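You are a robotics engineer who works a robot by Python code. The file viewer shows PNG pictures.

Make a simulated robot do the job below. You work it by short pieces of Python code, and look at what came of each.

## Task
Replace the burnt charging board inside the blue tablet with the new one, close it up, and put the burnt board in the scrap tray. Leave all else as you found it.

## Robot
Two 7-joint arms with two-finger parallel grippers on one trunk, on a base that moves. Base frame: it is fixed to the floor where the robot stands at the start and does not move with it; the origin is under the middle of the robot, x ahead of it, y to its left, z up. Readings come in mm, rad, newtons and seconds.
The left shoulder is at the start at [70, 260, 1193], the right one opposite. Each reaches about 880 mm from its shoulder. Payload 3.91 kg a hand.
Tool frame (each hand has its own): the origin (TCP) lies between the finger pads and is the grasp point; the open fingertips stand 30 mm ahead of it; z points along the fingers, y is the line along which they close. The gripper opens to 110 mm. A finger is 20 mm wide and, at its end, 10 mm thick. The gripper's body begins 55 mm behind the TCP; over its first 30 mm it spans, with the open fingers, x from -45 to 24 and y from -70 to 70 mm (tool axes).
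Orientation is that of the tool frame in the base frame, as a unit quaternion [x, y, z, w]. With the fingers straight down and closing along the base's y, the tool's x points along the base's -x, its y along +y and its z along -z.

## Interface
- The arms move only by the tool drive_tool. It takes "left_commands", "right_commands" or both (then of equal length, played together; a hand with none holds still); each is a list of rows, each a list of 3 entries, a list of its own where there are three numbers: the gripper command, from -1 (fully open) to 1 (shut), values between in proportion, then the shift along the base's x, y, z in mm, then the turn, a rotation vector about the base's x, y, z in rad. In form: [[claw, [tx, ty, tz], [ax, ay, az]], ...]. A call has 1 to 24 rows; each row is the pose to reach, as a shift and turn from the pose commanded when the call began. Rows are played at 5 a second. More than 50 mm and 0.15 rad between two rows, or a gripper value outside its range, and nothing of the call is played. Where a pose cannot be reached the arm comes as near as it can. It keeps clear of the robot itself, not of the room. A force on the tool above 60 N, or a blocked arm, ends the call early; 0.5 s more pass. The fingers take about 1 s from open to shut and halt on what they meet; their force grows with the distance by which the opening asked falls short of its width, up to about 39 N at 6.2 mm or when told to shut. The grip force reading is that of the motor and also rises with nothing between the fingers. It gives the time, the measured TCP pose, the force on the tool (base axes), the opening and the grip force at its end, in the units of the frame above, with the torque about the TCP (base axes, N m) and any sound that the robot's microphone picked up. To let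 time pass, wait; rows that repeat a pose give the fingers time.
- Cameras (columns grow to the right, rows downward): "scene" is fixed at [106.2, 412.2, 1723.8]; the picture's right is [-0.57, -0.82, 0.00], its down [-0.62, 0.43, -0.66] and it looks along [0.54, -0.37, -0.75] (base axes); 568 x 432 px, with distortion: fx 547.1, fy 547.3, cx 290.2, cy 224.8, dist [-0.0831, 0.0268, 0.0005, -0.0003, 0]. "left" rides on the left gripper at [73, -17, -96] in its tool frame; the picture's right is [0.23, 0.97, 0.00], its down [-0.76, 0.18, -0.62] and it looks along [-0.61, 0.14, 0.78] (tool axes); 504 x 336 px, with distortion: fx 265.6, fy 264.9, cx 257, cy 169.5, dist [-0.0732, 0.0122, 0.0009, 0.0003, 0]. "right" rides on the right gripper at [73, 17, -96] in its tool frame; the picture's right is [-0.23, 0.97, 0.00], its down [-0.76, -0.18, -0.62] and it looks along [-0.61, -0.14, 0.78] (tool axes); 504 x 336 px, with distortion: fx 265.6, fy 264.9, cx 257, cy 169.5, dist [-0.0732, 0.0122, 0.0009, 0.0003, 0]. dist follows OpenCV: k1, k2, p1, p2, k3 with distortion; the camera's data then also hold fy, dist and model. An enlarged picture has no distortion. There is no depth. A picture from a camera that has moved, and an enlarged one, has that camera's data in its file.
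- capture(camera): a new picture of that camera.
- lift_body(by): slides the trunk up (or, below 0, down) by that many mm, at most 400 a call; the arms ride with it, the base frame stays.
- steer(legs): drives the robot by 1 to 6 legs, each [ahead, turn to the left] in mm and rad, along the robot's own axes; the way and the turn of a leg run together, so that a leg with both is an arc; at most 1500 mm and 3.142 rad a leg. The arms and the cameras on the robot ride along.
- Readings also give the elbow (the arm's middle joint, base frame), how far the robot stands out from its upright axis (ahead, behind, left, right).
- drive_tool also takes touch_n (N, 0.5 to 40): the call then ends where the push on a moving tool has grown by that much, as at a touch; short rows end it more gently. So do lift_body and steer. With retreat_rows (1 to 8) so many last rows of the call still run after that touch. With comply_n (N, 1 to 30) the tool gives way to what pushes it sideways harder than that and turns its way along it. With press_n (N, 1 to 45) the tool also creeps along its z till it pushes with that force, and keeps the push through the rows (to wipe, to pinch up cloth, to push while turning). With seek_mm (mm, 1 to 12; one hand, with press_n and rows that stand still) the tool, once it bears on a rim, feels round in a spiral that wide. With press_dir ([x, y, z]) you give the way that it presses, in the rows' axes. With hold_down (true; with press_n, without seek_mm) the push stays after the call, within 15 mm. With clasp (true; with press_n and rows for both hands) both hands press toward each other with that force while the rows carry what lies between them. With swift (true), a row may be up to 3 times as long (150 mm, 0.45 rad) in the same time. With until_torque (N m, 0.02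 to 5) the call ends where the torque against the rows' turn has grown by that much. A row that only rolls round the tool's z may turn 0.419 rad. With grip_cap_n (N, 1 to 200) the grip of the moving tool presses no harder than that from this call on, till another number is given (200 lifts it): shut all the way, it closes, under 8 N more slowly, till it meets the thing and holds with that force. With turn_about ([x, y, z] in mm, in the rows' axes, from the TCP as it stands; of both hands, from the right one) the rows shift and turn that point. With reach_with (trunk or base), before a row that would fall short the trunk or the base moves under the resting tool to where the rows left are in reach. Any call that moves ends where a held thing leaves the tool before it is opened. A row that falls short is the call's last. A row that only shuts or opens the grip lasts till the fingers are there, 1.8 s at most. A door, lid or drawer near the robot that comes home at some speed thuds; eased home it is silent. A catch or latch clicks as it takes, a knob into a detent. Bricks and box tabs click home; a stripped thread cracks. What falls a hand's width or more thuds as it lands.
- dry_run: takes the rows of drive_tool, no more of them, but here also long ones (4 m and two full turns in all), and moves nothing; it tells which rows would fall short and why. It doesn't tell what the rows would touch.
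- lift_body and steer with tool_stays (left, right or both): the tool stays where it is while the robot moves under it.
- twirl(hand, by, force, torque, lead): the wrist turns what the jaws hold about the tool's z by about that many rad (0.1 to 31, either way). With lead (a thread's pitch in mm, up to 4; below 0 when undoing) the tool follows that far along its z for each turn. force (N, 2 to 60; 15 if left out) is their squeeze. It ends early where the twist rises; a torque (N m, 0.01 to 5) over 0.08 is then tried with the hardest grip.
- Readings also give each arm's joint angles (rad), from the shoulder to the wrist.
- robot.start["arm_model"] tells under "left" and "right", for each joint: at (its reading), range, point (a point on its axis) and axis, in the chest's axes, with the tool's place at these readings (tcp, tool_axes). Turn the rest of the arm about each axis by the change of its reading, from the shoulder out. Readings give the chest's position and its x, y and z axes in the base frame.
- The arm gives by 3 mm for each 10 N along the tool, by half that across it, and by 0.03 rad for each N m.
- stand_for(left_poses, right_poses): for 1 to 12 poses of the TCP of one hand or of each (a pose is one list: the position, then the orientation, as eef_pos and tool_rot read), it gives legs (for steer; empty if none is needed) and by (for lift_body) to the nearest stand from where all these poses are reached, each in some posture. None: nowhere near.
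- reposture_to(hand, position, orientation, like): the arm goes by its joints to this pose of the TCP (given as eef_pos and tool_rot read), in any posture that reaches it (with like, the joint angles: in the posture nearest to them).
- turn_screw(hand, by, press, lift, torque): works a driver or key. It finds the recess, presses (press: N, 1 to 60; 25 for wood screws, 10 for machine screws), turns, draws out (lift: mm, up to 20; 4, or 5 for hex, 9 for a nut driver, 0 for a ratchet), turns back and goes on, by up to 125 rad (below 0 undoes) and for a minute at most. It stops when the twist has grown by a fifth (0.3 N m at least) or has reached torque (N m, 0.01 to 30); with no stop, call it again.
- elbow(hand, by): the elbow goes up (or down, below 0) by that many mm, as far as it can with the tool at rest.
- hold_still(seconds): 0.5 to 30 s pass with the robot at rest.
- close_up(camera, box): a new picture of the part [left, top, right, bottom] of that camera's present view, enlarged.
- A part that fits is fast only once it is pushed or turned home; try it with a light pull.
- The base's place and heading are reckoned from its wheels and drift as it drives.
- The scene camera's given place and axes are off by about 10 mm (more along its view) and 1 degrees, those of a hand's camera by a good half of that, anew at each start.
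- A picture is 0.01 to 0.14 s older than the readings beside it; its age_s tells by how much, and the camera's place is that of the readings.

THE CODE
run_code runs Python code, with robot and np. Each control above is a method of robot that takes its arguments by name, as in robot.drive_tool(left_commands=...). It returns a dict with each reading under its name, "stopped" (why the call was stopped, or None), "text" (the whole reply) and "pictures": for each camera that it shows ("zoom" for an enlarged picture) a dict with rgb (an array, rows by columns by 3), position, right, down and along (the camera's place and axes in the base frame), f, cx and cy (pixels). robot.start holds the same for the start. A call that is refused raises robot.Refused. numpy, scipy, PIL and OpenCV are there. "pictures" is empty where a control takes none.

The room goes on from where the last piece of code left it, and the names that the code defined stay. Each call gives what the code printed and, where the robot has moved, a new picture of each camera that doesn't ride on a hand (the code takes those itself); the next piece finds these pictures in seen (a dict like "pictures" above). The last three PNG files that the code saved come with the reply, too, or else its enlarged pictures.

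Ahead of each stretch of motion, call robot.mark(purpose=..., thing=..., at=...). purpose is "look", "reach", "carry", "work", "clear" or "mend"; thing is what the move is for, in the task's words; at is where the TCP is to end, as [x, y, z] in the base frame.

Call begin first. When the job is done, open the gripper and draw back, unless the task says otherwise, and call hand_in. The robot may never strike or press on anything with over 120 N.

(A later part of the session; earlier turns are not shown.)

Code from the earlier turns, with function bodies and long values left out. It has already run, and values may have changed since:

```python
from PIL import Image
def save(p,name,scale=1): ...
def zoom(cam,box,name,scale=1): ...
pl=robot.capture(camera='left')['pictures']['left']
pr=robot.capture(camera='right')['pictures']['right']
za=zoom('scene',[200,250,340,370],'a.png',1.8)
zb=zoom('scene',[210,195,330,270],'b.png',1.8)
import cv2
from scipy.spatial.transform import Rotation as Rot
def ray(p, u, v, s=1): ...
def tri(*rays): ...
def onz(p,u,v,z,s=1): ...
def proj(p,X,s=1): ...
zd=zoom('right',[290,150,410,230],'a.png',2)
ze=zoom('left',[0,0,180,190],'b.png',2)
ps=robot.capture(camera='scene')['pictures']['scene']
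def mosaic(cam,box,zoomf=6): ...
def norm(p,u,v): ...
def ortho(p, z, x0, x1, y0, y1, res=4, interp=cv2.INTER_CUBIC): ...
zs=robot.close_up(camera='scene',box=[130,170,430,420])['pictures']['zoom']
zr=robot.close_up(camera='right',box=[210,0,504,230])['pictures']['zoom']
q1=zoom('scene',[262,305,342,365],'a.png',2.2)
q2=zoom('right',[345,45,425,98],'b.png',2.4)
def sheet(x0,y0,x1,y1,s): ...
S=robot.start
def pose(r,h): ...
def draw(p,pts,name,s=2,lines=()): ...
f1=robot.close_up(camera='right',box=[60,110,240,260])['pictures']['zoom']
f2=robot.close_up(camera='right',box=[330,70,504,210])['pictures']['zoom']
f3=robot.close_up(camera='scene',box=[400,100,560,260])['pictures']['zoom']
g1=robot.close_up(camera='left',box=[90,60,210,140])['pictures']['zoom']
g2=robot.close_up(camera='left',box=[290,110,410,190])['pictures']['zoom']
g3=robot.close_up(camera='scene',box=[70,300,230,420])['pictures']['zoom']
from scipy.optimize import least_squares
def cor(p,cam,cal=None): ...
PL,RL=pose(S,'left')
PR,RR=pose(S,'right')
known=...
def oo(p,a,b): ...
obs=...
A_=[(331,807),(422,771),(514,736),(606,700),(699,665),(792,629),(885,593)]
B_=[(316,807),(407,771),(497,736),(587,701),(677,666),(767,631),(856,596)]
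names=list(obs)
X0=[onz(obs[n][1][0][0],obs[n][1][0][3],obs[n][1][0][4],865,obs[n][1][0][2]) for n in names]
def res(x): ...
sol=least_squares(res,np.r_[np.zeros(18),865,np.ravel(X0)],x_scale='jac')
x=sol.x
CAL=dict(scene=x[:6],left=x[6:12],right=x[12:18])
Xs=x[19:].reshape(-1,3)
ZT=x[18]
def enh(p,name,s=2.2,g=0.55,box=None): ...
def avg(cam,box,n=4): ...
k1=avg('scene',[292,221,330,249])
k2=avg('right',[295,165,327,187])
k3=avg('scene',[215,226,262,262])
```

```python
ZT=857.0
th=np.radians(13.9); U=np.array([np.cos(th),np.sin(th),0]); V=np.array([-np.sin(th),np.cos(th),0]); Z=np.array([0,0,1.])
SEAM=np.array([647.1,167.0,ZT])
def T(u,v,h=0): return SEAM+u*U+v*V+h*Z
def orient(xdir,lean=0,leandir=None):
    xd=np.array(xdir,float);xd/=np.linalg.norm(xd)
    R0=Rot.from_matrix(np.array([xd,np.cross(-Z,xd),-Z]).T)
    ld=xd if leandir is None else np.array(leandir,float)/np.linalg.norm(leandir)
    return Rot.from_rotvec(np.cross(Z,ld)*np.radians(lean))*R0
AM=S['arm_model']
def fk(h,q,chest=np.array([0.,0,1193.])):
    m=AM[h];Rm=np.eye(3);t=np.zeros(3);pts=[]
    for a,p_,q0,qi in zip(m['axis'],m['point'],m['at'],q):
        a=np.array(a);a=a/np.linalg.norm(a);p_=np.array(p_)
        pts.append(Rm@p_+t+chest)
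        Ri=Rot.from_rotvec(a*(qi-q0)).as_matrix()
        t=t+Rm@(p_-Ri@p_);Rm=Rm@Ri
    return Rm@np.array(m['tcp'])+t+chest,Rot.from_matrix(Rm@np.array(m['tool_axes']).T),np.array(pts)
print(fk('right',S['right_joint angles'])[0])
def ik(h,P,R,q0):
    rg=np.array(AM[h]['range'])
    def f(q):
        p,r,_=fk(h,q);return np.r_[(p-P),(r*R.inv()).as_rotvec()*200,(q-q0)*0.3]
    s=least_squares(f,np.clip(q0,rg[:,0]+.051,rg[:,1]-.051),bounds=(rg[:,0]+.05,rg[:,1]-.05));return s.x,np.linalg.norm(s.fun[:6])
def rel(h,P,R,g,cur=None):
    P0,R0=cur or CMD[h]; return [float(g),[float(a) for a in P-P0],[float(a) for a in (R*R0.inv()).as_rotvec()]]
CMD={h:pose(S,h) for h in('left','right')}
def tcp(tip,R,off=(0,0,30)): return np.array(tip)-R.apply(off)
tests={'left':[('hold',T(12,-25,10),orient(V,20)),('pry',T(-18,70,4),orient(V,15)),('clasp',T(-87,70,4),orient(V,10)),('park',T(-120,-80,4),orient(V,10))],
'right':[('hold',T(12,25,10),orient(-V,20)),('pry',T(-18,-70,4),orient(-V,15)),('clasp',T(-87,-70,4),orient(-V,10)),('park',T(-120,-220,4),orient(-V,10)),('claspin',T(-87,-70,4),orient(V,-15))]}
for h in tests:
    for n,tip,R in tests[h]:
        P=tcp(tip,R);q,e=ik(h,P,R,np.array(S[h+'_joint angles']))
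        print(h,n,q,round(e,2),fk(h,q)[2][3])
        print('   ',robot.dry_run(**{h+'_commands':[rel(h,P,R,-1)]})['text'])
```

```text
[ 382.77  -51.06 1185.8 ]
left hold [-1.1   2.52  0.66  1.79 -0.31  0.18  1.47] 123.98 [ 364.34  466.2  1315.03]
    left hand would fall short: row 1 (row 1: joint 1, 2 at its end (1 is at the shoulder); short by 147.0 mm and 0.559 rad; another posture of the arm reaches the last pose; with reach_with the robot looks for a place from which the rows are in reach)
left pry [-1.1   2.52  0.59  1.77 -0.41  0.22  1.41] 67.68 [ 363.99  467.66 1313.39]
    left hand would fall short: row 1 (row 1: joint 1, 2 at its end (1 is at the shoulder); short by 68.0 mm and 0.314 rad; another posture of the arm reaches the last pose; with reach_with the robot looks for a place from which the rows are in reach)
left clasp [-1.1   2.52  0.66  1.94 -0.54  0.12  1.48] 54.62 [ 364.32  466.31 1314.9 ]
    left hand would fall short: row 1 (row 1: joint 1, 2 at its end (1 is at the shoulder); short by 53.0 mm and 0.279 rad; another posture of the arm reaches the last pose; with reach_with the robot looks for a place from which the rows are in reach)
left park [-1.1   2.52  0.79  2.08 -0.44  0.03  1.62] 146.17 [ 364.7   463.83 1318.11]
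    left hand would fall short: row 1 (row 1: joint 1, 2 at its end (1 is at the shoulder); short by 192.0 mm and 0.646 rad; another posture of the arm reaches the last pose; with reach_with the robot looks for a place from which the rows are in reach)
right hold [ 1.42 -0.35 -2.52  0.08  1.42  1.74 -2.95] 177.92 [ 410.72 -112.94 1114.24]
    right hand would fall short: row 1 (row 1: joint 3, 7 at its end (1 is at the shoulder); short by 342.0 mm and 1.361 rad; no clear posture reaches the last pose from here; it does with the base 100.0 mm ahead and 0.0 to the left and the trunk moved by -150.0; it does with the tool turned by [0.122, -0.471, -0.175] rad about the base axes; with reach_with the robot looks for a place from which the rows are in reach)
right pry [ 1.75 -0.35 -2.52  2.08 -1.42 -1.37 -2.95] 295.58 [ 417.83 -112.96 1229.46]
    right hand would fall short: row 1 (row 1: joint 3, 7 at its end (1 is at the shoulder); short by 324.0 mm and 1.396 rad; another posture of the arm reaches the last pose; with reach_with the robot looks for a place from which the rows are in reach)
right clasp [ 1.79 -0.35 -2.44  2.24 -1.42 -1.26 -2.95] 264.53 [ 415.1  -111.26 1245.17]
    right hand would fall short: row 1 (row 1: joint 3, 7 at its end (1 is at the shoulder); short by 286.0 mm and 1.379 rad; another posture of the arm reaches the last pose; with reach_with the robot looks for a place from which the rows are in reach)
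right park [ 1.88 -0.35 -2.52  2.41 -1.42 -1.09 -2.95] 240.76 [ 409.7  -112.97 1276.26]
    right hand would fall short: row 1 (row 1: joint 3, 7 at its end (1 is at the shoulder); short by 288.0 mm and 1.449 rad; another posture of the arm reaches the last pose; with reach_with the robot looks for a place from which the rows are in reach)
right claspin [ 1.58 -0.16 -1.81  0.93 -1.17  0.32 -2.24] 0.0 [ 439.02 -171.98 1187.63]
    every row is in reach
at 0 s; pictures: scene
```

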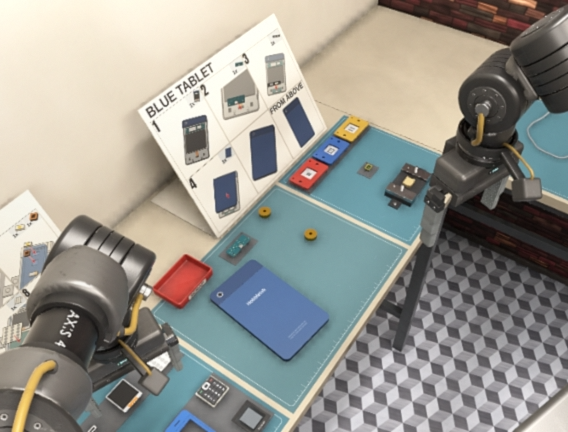

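```python
def rotm(a,t):
    K=np.array([[0,-a[2],a[1]],[a[2],0,-a[0]],[-a[1],a[0],0]]);return np.eye(3)+np.sin(t)*K+(1-np.cos(t))*K@K
MD={h:dict(ax=[np.array(a)/np.linalg.norm(a) for a in AM[h]['axis']],pt=[np.array(p) for p in AM[h]['point']],at=np.array(AM[h]['at']),rg=np.array(AM[h]['range']),tcp=np.array(AM[h]['tcp']),R=np.array(AM[h]['tool_axes']).T) for h in AM}
def fkc(h,q):
    m=MD[h];Rm=np.eye(3);t=np.zeros(3);pts=[];axs=[]
    for i in range(7):
        pts.append(Rm@m['pt'][i]+t);axs.append(Rm@m['ax'][i])
        Ri=rotm(m['ax'][i],q[i]-m['at'][i]);t=t+Rm@(m['pt'][i]-Ri@m['pt'][i]);Rm=Rm@Ri
    p=Rm@m['tcp']+t;pts=np.array(pts);axs=np.array(axs)
    J=np.r_[np.cross(axs,p-pts).T/300,axs.T]
    return p,Rm@m['R'],pts,J
def tochest(P,R,st):
    Rz=rotm([0,0,1],st[2]);return Rz.T@(P-[st[0],st[1],st[3]]),Rz.T@R.as_matrix()
def ikc(h,Pc,Rc,q,it=60,center=0.15):
    m=MD[h];lo,hi=m['rg'].T;q=np.array(q,float)
    for k in range(it):
        p,Rm,pts,J=fkc(h,q)
        e=np.r_[(Pc-p)/300,cv2.Rodrigues(Rc@Rm.T)[0].ravel()]
        Ji=J.T@np.linalg.inv(J@J.T+1e-3*np.eye(6))
        g=np.exp(-(q-lo)/.25)-np.exp(-(hi-q)/.25)
        dq=Ji@e+(np.eye(7)-Ji@J)@g*(center if k<it-5 else 0)
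        n=np.abs(dq).max()
        if n>.3:dq*=.3/n
        q=np.clip(q+dq,lo+.02,hi-.02)
    return q,np.linalg.norm(e)*300,min((q-lo).min(),(hi-q).min()),np.linalg.svd(J)[1][-1],pts
rng=np.random.default_rng(0)
def branches(h,P,R,st,n=25):
    Pc,Rc=tochest(P,R,st);out=[]
    for _ in range(n):
        q,e,mg,sv,pts=ikc(h,Pc,Rc,rng.uniform(*MD[h]['rg'].T),90,0.4)
        if e<1 and not any(np.abs(q-o[0]).max()<.6 for o in out): out.append((q,mg,sv,pts[3]))
    return sorted(out,key=lambda o:-o[1])
import time
for st in ([0,0,0,1193],[0,0,th,1193]):
  print('stand',st)
  for h in tests:
    for n,tip,R in tests[h][:3:2]+[('down',T(-150,0,4),orient(-U))]:
        t0=time.time()
        for o in branches(h,tcp(tip,R),R,st)[:4]: print(h,n,o[0],'mg %.2f sv %.2f'%o[1:3],o[3])
print(time.time()-t0)
```

```text
stand [0, 0, 0, 1193]
left hold [ 1.65  0.34 -1.97  1.15 -0.93  0.37  1.17] mg 0.54 sv 0.29 [435.94 359.13  16.34]
left hold [ 1.76 -0.29  2.38  1.07  1.16  0.21  2.6 ] mg 0.11 sv 0.26 [435.54 170.57  49.03]
left clasp [ 1.75  0.57 -2.03  1.73 -1.01  0.12  1.41] mg 0.45 sv 0.42 [400.86 440.41  44.84]
left down [ 1.9   0.2  -2.26  1.82 -0.9   0.17 -2.91] mg 0.09 sv 0.44 [431.99 312.21 101.32]
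right clasp [ 1.68 -0.23 -2.08  0.97 -1.01  0.47  1.08] mg 0.17 sv 0.23 [ 431.03 -146.32   26.07]
stand [0, 0, np.float64(0.2426007660272118), 1193]
left hold [ 1.62 -0.16 -2.24  0.63 -0.8   0.76  1.13] mg 0.24 sv 0.14 [439.7  174.43   0.6 ]
left clasp [ 1.72  0.2  -2.03  1.42 -0.99  0.27  1.27] mg 0.47 sv 0.35 [444.18 306.43  42.96]
left down [ 1.94 -0.17 -2.37  1.55 -0.71  0.38 -2.98] mg 0.02 sv 0.39 [422.88 176.39 111.9 ]
right hold [ 1.62 -0.2  -2.29  0.59 -0.75  0.8   1.18] mg 0.20 sv 0.13 [ 436.32 -161.24   -1.88]
right hold [ 1.17 -0.28  0.2   0.42 -0.93 -1.5  -0.46] mg 0.12 sv 0.15 [ 418.14 -160.59 -113.37]
right clasp [ 1.72  0.16 -2.03  1.4  -0.99  0.27  1.29] mg 0.47 sv 0.35 [ 445.55 -294.62   42.37]
right down [ 1.93 -0.2  -2.36  1.52 -0.72  0.39 -2.97] mg 0.03 sv 0.38 [ 420.78 -165.15  109.22]
0.4315824508666992
at 0 s; pictures: none, as the robot has not moved
```

```python
thm=np.radians(21.2);UM=np.array([np.cos(thm),np.sin(thm),0]);VM=np.array([-np.sin(thm),np.cos(thm),0])
KP={'left':[('hold',T(14,-5,10),orient(V,20)),('clasp',T(-87,70,4),orient(V,10)),('park',T(-100,-70,4),orient(V,10)),('brd',T(-157,0,4),orient(V)),('new',np.array([733,121,868]),orient(VM)),('tray',np.array([722,252,865]),orient(VM)),('spk',T(-120,110,0),orient(V))],
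'right':[('pry',T(-15,-70,4),orient(-V,15)),('clasp',T(-87,-70,4),orient(-V,10)),('park',T(-100,-210,4),orient(-V,10)),('bat',T(-110,-40,8),orient(-V,35))]}
def evalstand(h,st,q0):
    o=[]
    for n,tip,R in KP[h]:
        q,e,mg,sv,pts=ikc(h,*tochest(tcp(tip,R),R,st),q0,60,0.4);o.append('%s %.0f/%.2f/%.2f'%(n,e,mg,sv))
    return ' | '.join(o)
for st in ([0,0,0,1193],[0,0,0,1093],[0,0,0,993],[60,0,0,1000],[50,5,.12,1193],[70,10,th,1193],[70,10,th,1100]):
    print(st)
    print('  Lflip',evalstand('left',st,[-.8,2.3,.8,1.8,-1,.3,1.3]))
    print('  L    ',evalstand('left',st,[1.7,.4,-2,1.5,-1,.3,1.3]))
    print('  R    ',evalstand('right',st,[1.7,.1,-2,1.5,-1,.3,1.3]))
```

```text
[0, 0, 0, 1193]
  Lflip hold 182/0.02/0.37 | clasp 78/0.02/0.44 | park 220/0.02/0.43 | brd 175/0.02/0.45 | new 365/0.02/0.29 | tray 274/0.02/0.28 | spk 73/0.02/0.45
  L     hold 0/0.54/0.30 | clasp 0/0.45/0.42 | park 0/0.48/0.39 | brd 0/0.41/0.43 | new 180/0.02/0.09 | tray 71/0.02/0.10 | spk 0/0.37/0.44
  R     pry 24/0.02/0.10 | clasp 0/0.17/0.23 | park 0/0.46/0.30 | bat 0/0.46/0.32
[0, 0, 0, 1093]
  Lflip hold 128/0.02/0.35 | clasp 34/0.02/0.43 | park 173/0.02/0.41 | brd 128/0.02/0.44 | new 347/0.02/0.27 | tray 256/0.02/0.26 | spk 35/0.02/0.44
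  L     hold 0/0.50/0.30 | clasp 0/0.42/0.42 | park 0/0.47/0.38 | brd 0/0.42/0.43 | new 169/0.02/0.12 | tray 89/0.02/0.12 | spk 0/0.35/0.43
  R     pry 3/0.02/0.14 | clasp 0/0.18/0.24 | park 0/0.45/0.30 | bat 0/0.48/0.34
[0, 0, 0, 993]
  Lflip hold 131/0.02/0.32 | clasp 34/0.02/0.40 | park 166/0.02/0.38 | brd 122/0.02/0.41 | new 359/0.02/0.25 | tray 276/0.02/0.24 | spk 36/0.02/0.41
  L     hold 0/0.45/0.27 | clasp 0/0.38/0.39 | park 0/0.46/0.36 | brd 0/0.40/0.41 | new 202/0.02/0.13 | tray 172/0.02/0.15 | spk 0/0.31/0.41
  R     pry 12/0.02/0.15 | clasp 0/0.15/0.23 | park 0/0.40/0.27 | bat 0/0.48/0.33
[60, 0, 0, 1000]
  Lflip hold 63/0.02/0.38 | clasp 1/0.02/0.45 | park 129/0.02/0.42 | brd 97/0.02/0.44 | new 285/0.02/0.27 | tray 188/0.02/0.26 | spk 9/0.02/0.45
  L     hold 0/0.48/0.36 | clasp 0/0.39/0.44 | park 0/0.48/0.42 | brd 0/0.42/0.45 | new 1/0.02/0.15 | tray 0/0.16/0.18 | spk 0/0.33/0.45
  R     pry 0/0.16/0.22 | clasp 0/0.27/0.32 | park 0/0.47/0.36 | bat 0/0.55/0.40
[50, 5, 0.12, 1193]
  Lflip hold 217/0.02/0.40 | clasp 123/0.02/0.45 | park 266/0.02/0.45 | brd 224/0.02/0.45 | new 390/0.02/0.33 | tray 296/0.02/0.31 | spk 119/0.02/0.45
  L     hold 0/0.55/0.33 | clasp 0/0.47/0.44 | park 0/0.49/0.40 | brd 0/0.43/0.44 | new 112/0.02/0.11 | tray 0/0.12/0.11 | spk 0/0.40/0.45
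  R     pry 0/0.37/0.26 | clasp 0/0.43/0.37 | park 0/0.47/0.41 | bat 0/0.70/0.42
[70, 10, np.float64(0.2426007660272118), 1193]
  Lflip hold 279/0.02/0.41 | clasp 185/0.02/0.45 | park 325/0.02/0.45 | brd 281/0.02/0.45 | new 446/0.02/0.35 | tray 354/0.02/0.33 | spk 177/0.02/0.45
  L     hold 0/0.52/0.31 | clasp 0/0.49/0.43 | park 0/0.34/0.39 | brd 0/0.37/0.43 | new 154/0.02/0.08 | tray 38/0.02/0.11 | spk 0/0.41/0.44
  R     pry 0/0.52/0.36 | clasp 0/0.49/0.42 | park 0/0.46/0.44 | bat 0/0.65/0.45
[70, 10, np.float64(0.2426007660272118), 1100]
  Lflip hold 235/0.02/0.39 | clasp 135/0.02/0.44 | park 283/0.02/0.44 | brd 237/0.02/0.45 | new 423/0.02/0.32 | tray 331/0.02/0.30 | spk 130/0.02/0.44
  L     hold 0/0.53/0.31 | clasp 0/0.49/0.43 | park 0/0.36/0.39 | brd 0/0.39/0.43 | new 121/0.02/0.11 | tray 36/0.02/0.13 | spk 0/0.42/0.44
  R     pry 0/0.51/0.36 | clasp 0/0.50/0.42 | park 0/0.43/0.44 | bat 0/0.56/0.45
at 0 s; pictures: none, as the robot has not moved
```

```python
sc=cor(ps,'scene');rc=cor(pr,'right')
print('leg foot',onz(sc,399,348,0),onz(rc,403,142,0,2))
print('bar',tri(ray(sc,404,312),ray(rc,397,192,2)))
for st in ([120,6,.1,1193],[120,6,.1,1130],[140,10,.14,1193],[140,10,.14,1130],[160,12,.15,1193],[160,16,.2,1150]):
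    print(st)
    print('  L    ',evalstand('left',st,[1.7,.4,-2,1.5,-1,.3,1.3]))
    print('  R    ',evalstand('right',st,[1.7,.1,-2,1.5,-1,.3,1.3]))
def P7(P,R): return [float(a) for a in np.r_[P,R.as_quat()]]
print(robot.stand_for(left_poses=[P7(tcp(t,R),R) for n,t,R in KP['left']],right_poses=[P7(tcp(t,R),R) for n,t,R in KP['right']])['text'])
```

```text
leg foot [ 653.26 -401.9     0.  ] [ 649.69 -396.32   -0.  ]
bar (array([ 657.36, -363.84,  280.58]), [9.1, 9.1])
[120, 6, 0.1, 1193]
  L     hold 0/0.56/0.42 | clasp 0/0.40/0.44 | park 0/0.49/0.45 | brd 0/0.35/0.44 | new 0/0.32/0.24 | tray 0/0.36/0.30 | spk 0/0.28/0.42
  R     pry 0/0.43/0.36 | clasp 0/0.43/0.42 | park 0/0.48/0.45 | bat 0/0.64/0.45
[120, 6, 0.1, 1130]
  L     hold 0/0.55/0.42 | clasp 0/0.35/0.45 | park 0/0.51/0.45 | brd 0/0.29/0.45 | new 0/0.32/0.24 | tray 0/0.34/0.30 | spk 0/0.22/0.44
  R     pry 0/0.44/0.37 | clasp 0/0.44/0.42 | park 0/0.48/0.45 | bat 0/0.57/0.45
[140, 10, 0.14, 1193]
  L     hold 0/0.56/0.43 | clasp 0/0.37/0.44 | park 0/0.49/0.45 | brd 0/0.32/0.44 | new 0/0.29/0.25 | tray 0/0.37/0.32 | spk 0/0.25/0.42
  R     pry 0/0.51/0.40 | clasp 0/0.48/0.44 | park 0/0.46/0.45 | bat 0/0.53/0.45
[140, 10, 0.14, 1130]
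  L     hold 0/0.55/0.43 | clasp 0/0.31/0.45 | park 0/0.51/0.45 | brd 0/0.27/0.45 | new 0/0.29/0.26 | tray 0/0.36/0.32 | spk 0/0.19/0.43
  R     pry 0/0.52/0.40 | clasp 0/0.49/0.44 | park 0/0.41/0.45 | bat 0/0.46/0.46
[160, 12, 0.15, 1193]
  L     hold 0/0.57/0.44 | clasp 0/0.30/0.43 | park 0/0.48/0.45 | brd 0/0.27/0.43 | new 0/0.31/0.29 | tray 0/0.38/0.34 | spk 0/0.19/0.40
  R     pry 0/0.53/0.42 | clasp 0/0.48/0.45 | park 0/0.38/0.44 | bat 0/0.45/0.44
[160, 16, 0.2, 1150]
  L     hold 0/0.57/0.43 | clasp 0/0.31/0.44 | park 0/0.43/0.45 | brd 0/0.28/0.44 | new 0/0.23/0.26 | tray 0/0.37/0.32 | spk 0/0.19/0.42
  R     pry 0/0.54/0.43 | clasp 0/0.49/0.45 | park 0/0.28/0.44 | bat 0/0.34/0.44
legs: [[150.0, 0.0]]
by: 0.0
at 0 s; pictures: scene
```

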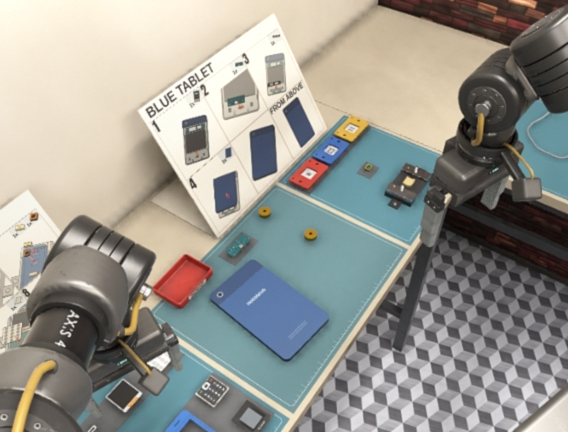

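```python
ST=[135,5,0.08,1193]
RLh=orient(V,20);RRp=orient(-V,15)
tipL=T(-5,45,150);tipR=T(-30,-110,130)
for h,tip,R,q0 in(('left',tipL,RLh,[1.7,.4,-2,1.5,-1,.3,1.3]),('right',tipR,RRp,[1.7,.1,-2,1.5,-1,.3,1.3])):
    q,e,mg,sv,pts=ikc(h,*tochest(tcp(tip,R),R,ST),q0,60,0.4);print(h,q,e,mg)
    globals()['q_'+h]=q
    qs=np.array(S[h+'_joint angles'])
    for a in np.linspace(0,1,11):
        p,Rm,pts,J=fkc(h,qs+a*(q-qs));Rz=rotm([0,0,1],ST[2]);o=np.array([ST[0],ST[1],ST[3]])
        print('  ',Rz@p+o,Rz@Rm[:,2],Rz@pts[3]+o)
lc=cor(pl,'left');print(onz(lc,392,376,ZT,2),onz(lc,960,319,ZT,2))
print('sheet',onz(sc,218,237,ZT),onz(sc,326,129,ZT),onz(sc,151,200,ZT))
for z in(1000,1050,1100):print(onz(sc,137,110,z),onz(sc,27,191,z))
```

```text
left [ 2.03  0.64 -1.96  1.96 -0.97  0.33  1.56] 8.700014782910994e-13 0.5000004135210946
   [ 580.57  458.88 1057.43] [ 0. -0. -1.] [ 359.97  543.1  1389.02]
   [ 541.49  536.57 1074.47] [ 0.1  -0.04 -0.99] [ 277.47  583.93 1384.56]
   [ 503.72  577.02 1058.95] [ 0.19 -0.13 -0.97] [ 211.05  615.45 1347.66]
   [ 486.68  578.35 1021.88] [ 0.26 -0.27 -0.93] [ 173.49  636.95 1289.  ]
   [496.96 544.05 982.26] [ 0.31 -0.42 -0.85] [ 171.34  647.94 1223.95]
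   [527.55 482.43 956.89] [ 0.31 -0.56 -0.77] [ 203.35  648.14 1169.09]
   [563.78 405.61 952.8 ] [ 0.25 -0.66 -0.71] [ 260.96  637.45 1138.48]
   [592.46 327.88 966.08] [ 0.16 -0.7  -0.7 ] [ 330.32  616.05 1140.69]
   [608.96 263.7  987.16] [ 0.07 -0.66 -0.75] [ 395.57  584.46 1177.21]
   [ 618.18  225.13 1009.32] [ 0.04 -0.54 -0.84] [ 442.1   543.57 1242.59]
   [ 628.97  219.44 1035.19] [ 0.08 -0.33 -0.94] [ 459.33  494.63 1326.01]
right [ 1.99  0.13 -1.96  1.66 -0.92  0.42  1.47] 1.4536044915038986e-12 0.5348371755255747
   [ 520.62  -15.3  1185.8 ] [-0.  0. -1.] [ 518.01 -263.64 1434.54]
   [ 531.88   -5.54 1171.14] [-0.02  0.03 -1.  ] [ 525.33 -261.14 1425.52]
   [ 543.51    3.6  1155.93] [-0.04  0.06 -1.  ] [ 532.38 -258.72 1416.26]
   [ 555.49   12.05 1140.16] [-0.06  0.08 -0.99] [ 539.12 -256.4  1406.77]
   [ 567.81   19.71 1123.85] [-0.07  0.11 -0.99] [ 545.56 -254.16 1397.06]
   [ 580.43   26.52 1107.01] [-0.08  0.14 -0.99] [ 551.69 -252.02 1387.15]
   [ 593.31   32.4  1089.67] [-0.08  0.16 -0.98] [ 557.51 -249.96 1377.04]
   [ 606.4    37.28 1071.85] [-0.08  0.19 -0.98] [ 563.   -248.   1366.77]
   [ 619.63   41.12 1053.59] [-0.08  0.21 -0.97] [ 568.15 -246.13 1356.33]
   [ 632.95   43.86 1034.94] [-0.07  0.23 -0.97] [ 572.98 -244.35 1345.74]
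   [ 646.27   45.48 1015.98] [-0.06  0.25 -0.97] [ 577.47 -242.66 1335.03]
[699.23 375.   857.  ] [544.53 774.38 857.  ]
sheet [782.93 142.34 857.  ] [ 933.72 -248.1   857.  ] [959.53 212.24 857.  ]
[1084.48  157.62 1000.  ] [ 977.29  432.21 1000.  ]
[1016.72  175.56 1050.  ] [ 916.92  431.2  1050.  ]
[ 948.95  193.51 1100.  ] [ 856.55  430.19 1100.  ]
at 0 s; pictures: none, as the robot has not moved
```

```python
def show(r,hs=('left','right')):
    print('t',r['t'],'stopped:',r['stopped'])
    for h in hs:
        P,R=pose(r,h);tip=P+R.apply([0,0,30])-SEAM;F=np.array(r[h+'_ft_force'])
        print(' ',h,P,'tip uvh',np.array([tip@U,tip@V,tip[2]]),'F uvz',np.array([F@U,F@V,F[2]]),'M',r[h+'_ft_torque'],'w',r[h+'_width'],r[h+'_grasp_force'],'q',np.array(r[h+'_joint angles']))
    for k in r:
        if k not in S and k!='pictures': print('  ',k,':',r[k])
LOG=[]
def snap(r,cams=('left','right')):
    d={'r':{k:v for k,v in r.items() if k!='pictures'}}
    for c in cams:
        d[c]=robot.capture(camera=c)['pictures'][c]
        d[c+'_t']=[robot.close_up(camera=c,box=b)['pictures']['zoom'] for b in ([0,0,190,127],[157,0,347,127],[314,0,504,127],[0,110,190,237],[157,110,347,237],[314,110,504,237])]
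    LOG.append(d);return d
snap(S)
tipL=T(-5,45,170)
q_left=ikc('left',*tochest(tcp(tipL,RLh),RLh,ST),q_left,60,0.4)[0]
for h,q in(('left',q_left),('right',q_right)):
    p,Rm,_,_=fkc(h,q);p=p+[0,0,1193]
    robot.mark(purpose='reach',thing='blue tablet',at=[float(a) for a in p])
    r=robot.reposture_to(hand=h,position=[float(a) for a in p],orientation=[float(a) for a in Rot.from_matrix(Rm).as_quat()],like=[float(a) for a in q])
    show(r)
    if r['stopped']:break
print(r['text'])
d=snap(r);save(d['left'],'a.png',2);save(d['right'],'b.png',2)
```

```text
t 5.9 stopped: None
  left [ 508.6  174.9 1054.5] tip uvh [-133.38   30.66  169.33] F uvz [-0.49  0.12  0.5 ] M [0.0, 0.0, -0.02] w 109.8 0.0 q [ 2.08  0.64 -1.96  1.95 -0.98  0.37  1.57]
  right [ 382.9  -50.7 1185.2] tip uvh [-308.76 -147.86  298.2 ] F uvz [-0.63 -0.05  0.1 ] M [0.02, -0.02, 0.02] w 110.0 0.0 q [ 2.26  0.18 -1.5   1.97 -1.46  0.69 -2.86]
t 10.9 stopped: None
  left [ 509.   175.1 1054.5] tip uvh [-132.94   30.76  169.33] F uvz [-0.12  0.34  0.9 ] M [0.01, 0.01, 0.02] w 109.8 0.0 q [ 2.08  0.64 -1.96  1.95 -0.98  0.37  1.57]
  right [ 513.3   -0.4 1015.5] tip uvh [-169.57 -122.72  129.49] F uvz [ 0.2  -0.46  0.5 ] M [0.02, -0.02, 0.0] w 110.0 0.1 q [ 1.96  0.14 -1.91  1.65 -0.99  0.4   1.45]
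t: 10.9
left_eef_pos: [509.0, 175.1, 1054.5]
left_tool_rot: [0.638, 0.75, -0.113, 0.133]
left_ft_force: [-0.2, 0.3, 0.9]
left_ft_torque: [0.01, 0.01, 0.02]
left_width: 109.8
left_grasp_force: 0.0
left_joint angles: [2.075, 0.637, -1.957, 1.951, -0.979, 0.368, 1.567]
left_elbow: [355.9, 458.2, 1334.2]
right_eef_pos: [513.3, -0.4, 1015.5]
right_tool_rot: [0.755, -0.642, -0.099, -0.082]
right_ft_force: [0.3, -0.4, 0.5]
right_ft_torque: [0.02, -0.02, 0.0]
right_width: 110.0
right_grasp_force: 0.1
right_joint angles: [1.955, 0.141, -1.908, 1.653, -0.986, 0.403, 1.445]
right_elbow: [425.4, -283.9, 1325.1]
trunk travel left (down, up): [-703.0, 237.0]
robot x, y, heading: [-2.6, -0.5, 0.001]
stands out: [587.0, 284.0, 537.0, 349.0]
chest position: [0.8, 0.4, 1191.5]
chest axes: [[1.0, 0.0, -0.0003], [0.0, 1.0, -0.0002], [0.0003, 0.0002, 1.0]]
at 11 s; pictures: scene, a.png, b.png
```

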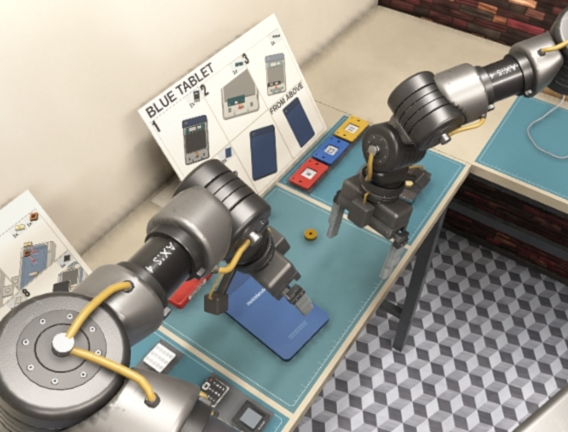

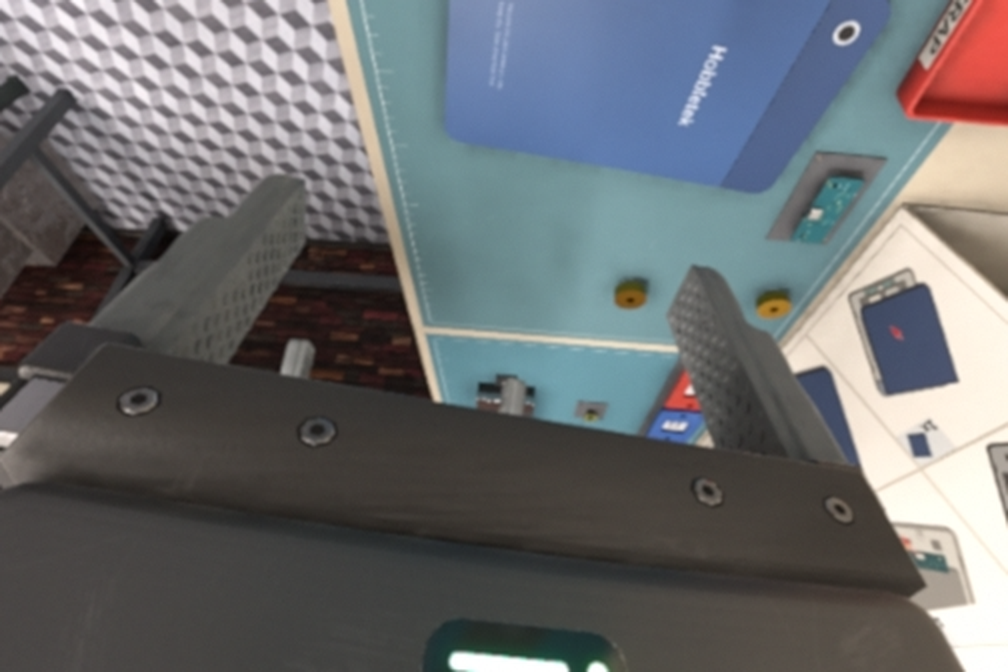

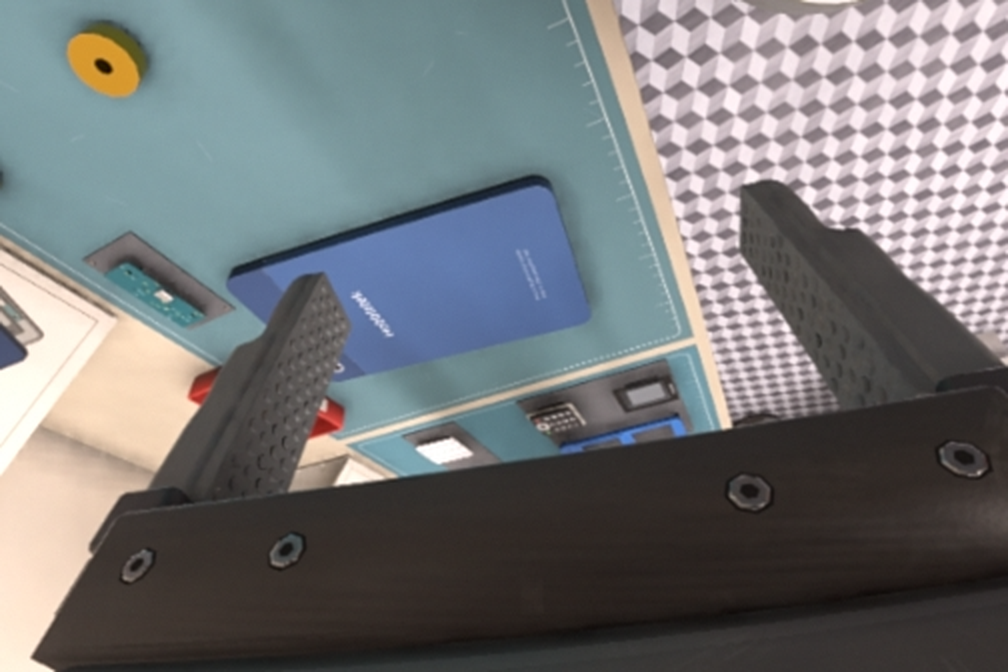

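```python
h1=avg('right',[105,80,305,200],2);enh(h1,'a.png',2.4,0.7)
h2=avg('right',[25,95,155,180],2);enh(h2,'b.png',2.4,0.7)
h3=avg('left',[290,0,504,170],2);enh(h3,'c.png',2.4,0.8)
h4=avg('left',[410,125,504,205],2)
h5=avg('left',[375,70,455,128],2)
h6=avg('right',[235,75,305,125],2)
```

```text
at 11 s; pictures: a.png, b.png, c.png
```

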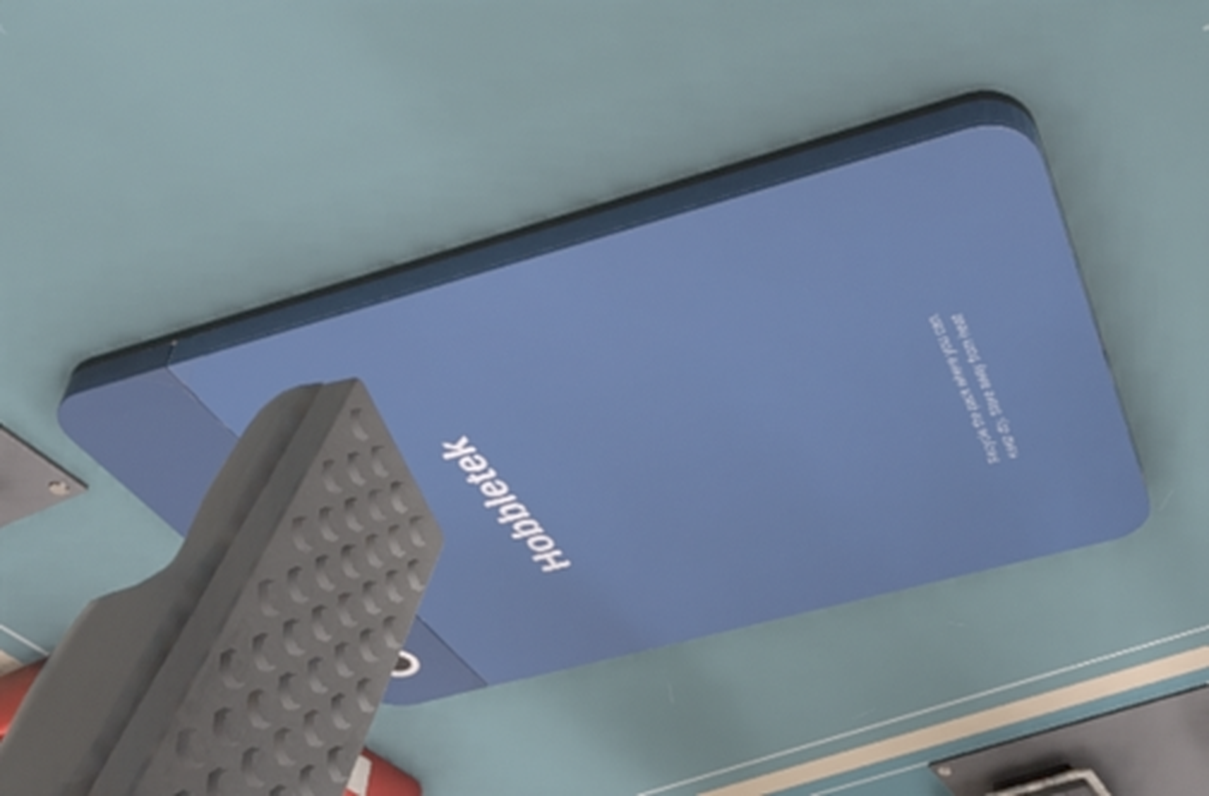

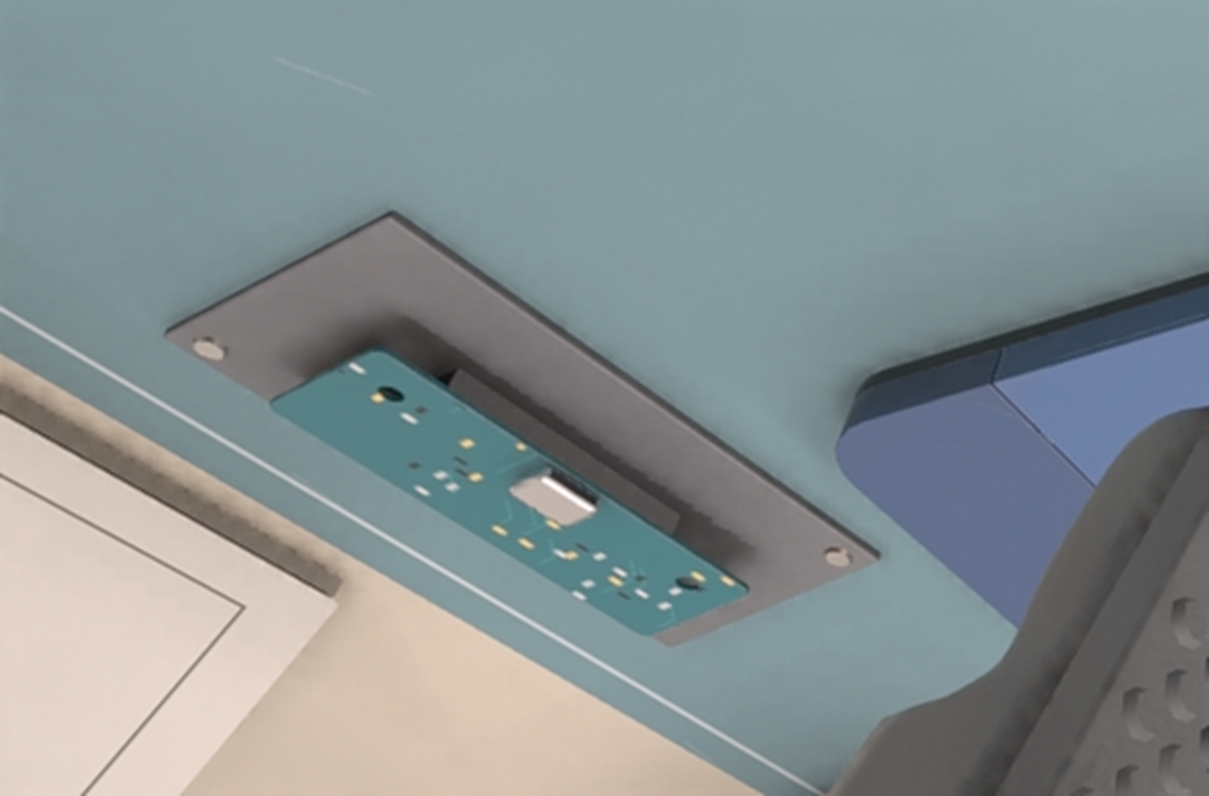

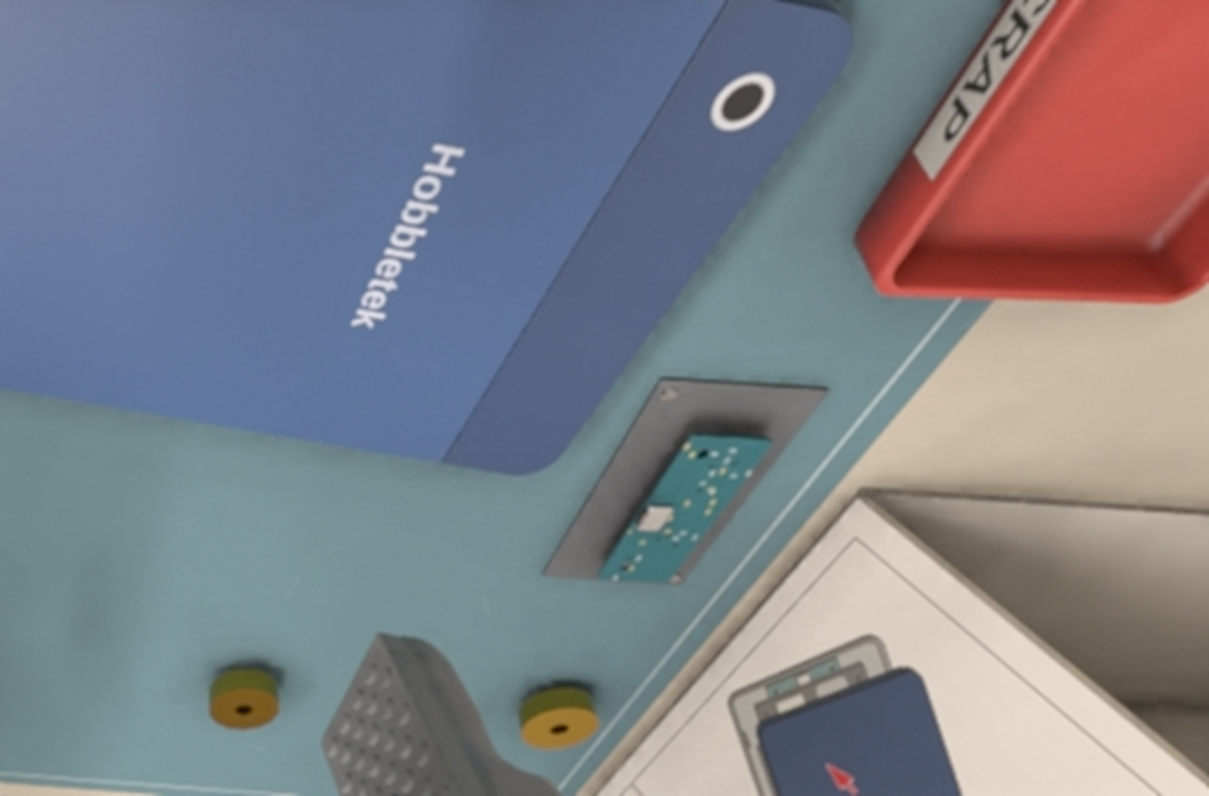

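```python
robot.mark(purpose='reach',thing='blue tablet',at=[float(a) for a in tcp(tipL,RLh)])
r=robot.steer(legs=[[135,0.08]]);show(r);print(r['robot x, y, heading'],r['chest position'],r['chest axes'])
d=snap(r);save(d['left'],'a.png',2);save(d['right'],'b.png',2)
```

```text
t 12.4 stopped: None
  left [ 629.4  218.7 1056.6] tip uvh [ -4.73  44.13 171.43] F uvz [-1.31  0.94  0.4 ] M [0.0, -0.04, -0.02] w 109.8 0.0 q [ 2.08  0.64 -1.96  1.95 -0.98  0.37  1.57]
  right [ 647.2   44.9 1017.2] tip uvh [ -29.2  -110.88  131.2 ] F uvz [-1.12  0.07  0.5 ] M [-0.03, -0.03, 0.01] w 110.0 0.0 q [ 1.96  0.14 -1.91  1.65 -0.99  0.4   1.44]
[137.3, 3.3, 0.087] [136.5, 4.1, 1193.7] [[0.9967, 0.0811, 0.0029], [-0.0811, 0.9967, 0.0002], [-0.0029, -0.0004, 1.0]]
at 12 s; pictures: scene, a.png, b.png
```

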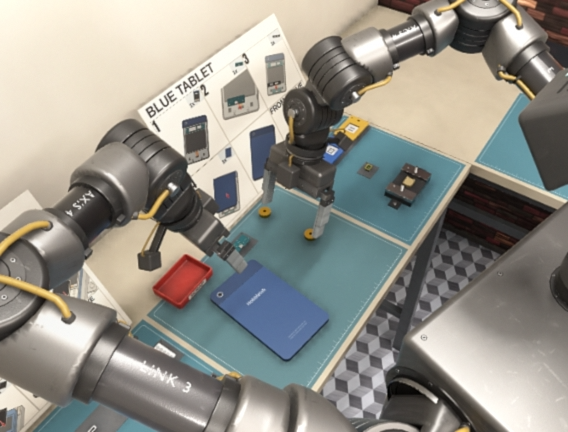

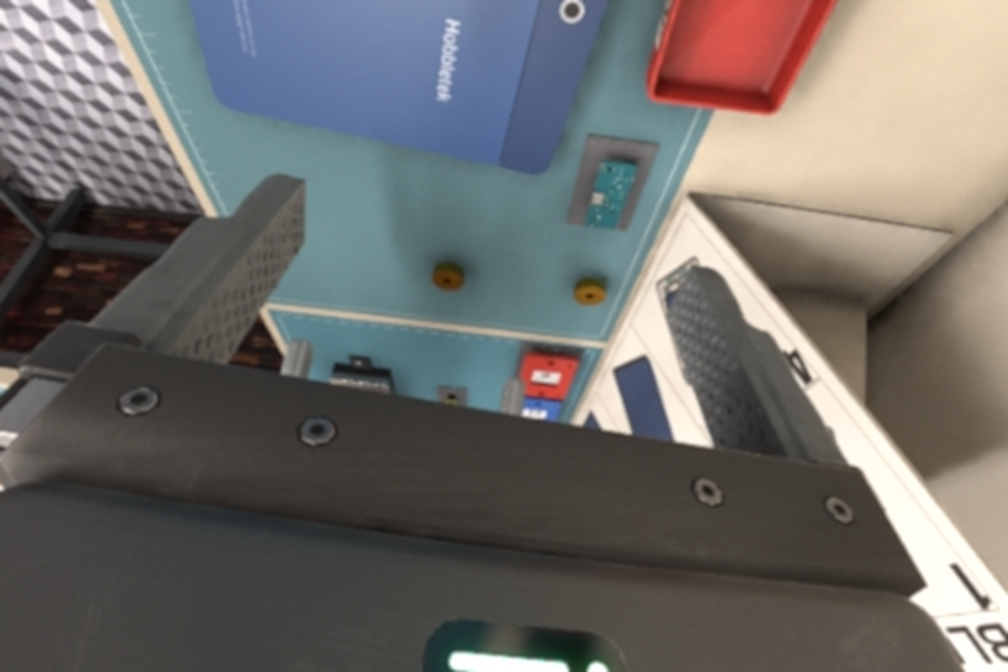

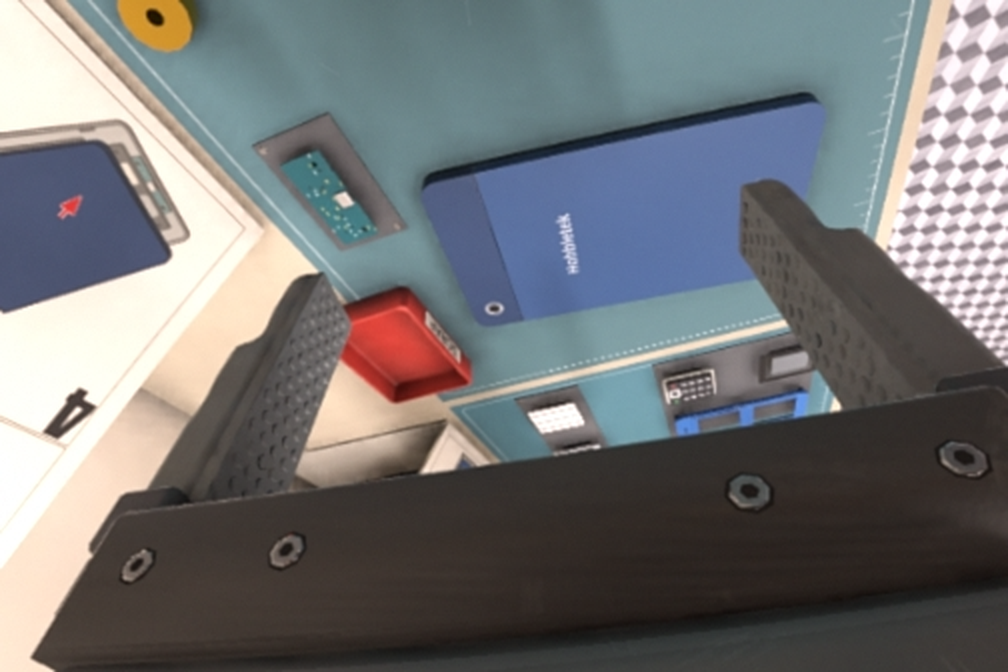

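```python
def zoomat(cam,X,half,full=None):
    full=full or robot.capture(camera=cam)['pictures'][cam]
    q=cor(full,cam);u,v=proj(q,X);dd=(np.array(X)-q['position'])@q['along']
    Hh,Ww=full['rgb'].shape[:2];hh=max(half*q['f']/dd,Hh/12.5);hh=min(hh,Hh/2);ww=hh*Ww/Hh
    l=np.clip(u-ww,0,Ww-2*ww);t=np.clip(v-hh,0,Hh-2*hh)
    return robot.close_up(camera=cam,box=[float(l),float(t),float(l+2*ww),float(t+2*hh)])['pictures']['zoom']
def patch(q,X,half,res): return cv2.cvtColor(ortho(q,X[2],X[0]-half,X[0]+half+1e-6,X[1]-half,X[1]+half+1e-6,res),cv2.COLOR_RGB2GRAY).astype(np.float32)
def hp(a,s1,s2): return cv2.GaussianBlur(a,(0,0),s1)-cv2.GaussianBlur(a,(0,0),s2)
def match(qt,q,X,half,srch=5,res=5):
    a=hp(patch(qt,X,half,res),1.5,6);b=hp(patch(q,X,half+srch,res),1.5,6)
    m=cv2.matchTemplate(b,a,cv2.TM_CCOEFF_NORMED);i,j=np.unravel_index(m.argmax(),m.shape)
    if i in(0,m.shape[0]-1) or j in(0,m.shape[1]-1):return None,0
    di=.5*(m[i-1,j]-m[i+1,j])/(m[i-1,j]-2*m[i,j]+m[i+1,j]);dj=.5*(m[i,j-1]-m[i,j+1])/(m[i,j-1]-2*m[i,j]+m[i,j+1])
    return np.array(X)-[(i+di)/res-srch,(j+dj)/res-srch,0],m[i,j]
def besttile(ts,cam,X):
    best=None
    for t_ in ts:
        q=cor(t_,cam)
        if (X-q['position'])@q['along']<=0: continue
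        u,v=proj(q,X);Hh,Ww=t_['rgb'].shape[:2];mg=min(u,v,Ww-u,Hh-v)
        if mg>15 and(best is None or mg>best[0]):best=(mg,t_)
    return best and best[1]
print(tri(ray(cor(h2,'right'),390,394,2.4),ray(cor(k3,'scene'),688,287,1.8)),tri(ray(cor(h2,'right'),689,583,2.4),ray(cor(k3,'scene'),395,596,1.8)))
def o2(a,b,z): return np.array([820-(b+.5)/2,360-(a+.5)/2,z])
def o4(a,b,z): return np.array([700-(b+.5)/4,270-(a+.5)/4,z])
ck=cor(k3,'scene')
LM={'lens':(o4(234,192,866),8),'logo':(o4(450,362,866),14),'txt':(o4(545,770,866),14),
'bL':(onz(ck,370,520,866,1.8),6),'bR':(onz(ck,560,335,866,1.8),5),'sc1':(onz(ck,580,157,858,1.8),3),'sc2':(onz(cor(zb,'scene'),213,651,858,1.8),3),
'pk1':(np.array([779.2,30.3,870]),6),'pk2':(np.array([673.4,-13.1,870]),6),
'tkA':(o2(447,768,856),9),'tkB':(o2(541,731,856),9),'tkC':(o2(635,695,856),9),'tkD':(o2(728,659,856),9),'tkE':(o2(822,623,856),9),'mcL':(o2(284,836,856),8),'mcR':(o2(1010,554,856),8),'mcT':(o2(58,261,856),7),
's3':(np.array([661.2,37.2,856.1]),7),'s2':(np.array([592.4,249.5,856.1]),7),'s5':(np.array([730.6,-6,856.1]),6)}
full=robot.capture(camera='scene')['pictures']['scene']
TM={n:zoomat('scene',X,25,full) for n,(X,hf) in LM.items()}
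def collect():
    OB=[]
    for n,(X,hf) in LM.items():
        qt=cor(TM[n],'scene');OB.append((n,-1,'scene',TM[n],proj(qt,X)))
        s=n
        for k,d in enumerate(LOG[:3]):
            for c in('left','right'):
                t_=besttile(d[c+'_t'],c,X)
                if t_ is None:continue
                X2,sc_=match(qt,cor(t_,c),X,hf,4.5)
                if sc_>.7: OB.append((n,k,c,t_,proj(cor(t_,c),X2)));s+=' %s%d(%.1f,%.1f)'%(c[0],k,*(X2-X)[:2])
        print(s)
    return OB
OB=collect()
```

```text
(array([734.08, 101.89, 871.  ]), [0.21, 0.21]) (array([718.13, 142.81, 870.85]), [0.09, 0.09])
lens l1(2.9,-1.6) r2(-0.3,1.9)
logo l0(0.5,-1.3) l1(2.2,-2.4) l2(-1.1,-3.9) r2(-0.8,1.8)
txt r0(0.6,0.3) l1(0.5,-2.7) r1(0.2,-1.1)
bL
bR r0(0.5,0.2) l1(4.0,-2.8) l2(0.2,-4.0) r2(-0.2,1.9)
sc1 r0(0.2,-0.1) l1(3.9,-2.5) l2(0.5,-3.6) r2(-0.0,1.4)
sc2
pk1 r0(0.0,-0.4) l1(3.5,-2.9) l2(0.5,-3.8) r2(-0.0,0.2)
pk2 r0(-0.1,-0.0) l1(2.1,-3.5) r1(0.1,4.1)
tkA r0(0.7,0.0) r1(1.5,-3.8) r2(-1.4,1.6)
tkB r0(0.7,0.2) l1(0.0,-3.1) r1(1.5,-4.0) r2(-1.6,1.7)
tkC r0(0.5,0.3) l1(0.1,-3.3) r1(1.3,-4.3) r2(-2.1,1.6)
tkD r0(0.4,0.5) l1(0.3,-3.6)
tkE r0(0.5,0.5) l1(0.5,-3.5)
mcL
mcR r0(0.2,0.8)
mcT l0(0.5,0.3) r0(0.4,-1.5)
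s3 l1(2.1,-2.6) r1(0.2,4.3)
s2 r0(0.7,-0.9) r2(0.3,1.2)
s5 l2(0.3,-4.2)
at 12 s; pictures: 142_zoom.png, 143_zoom.png, 144_zoom.png
```

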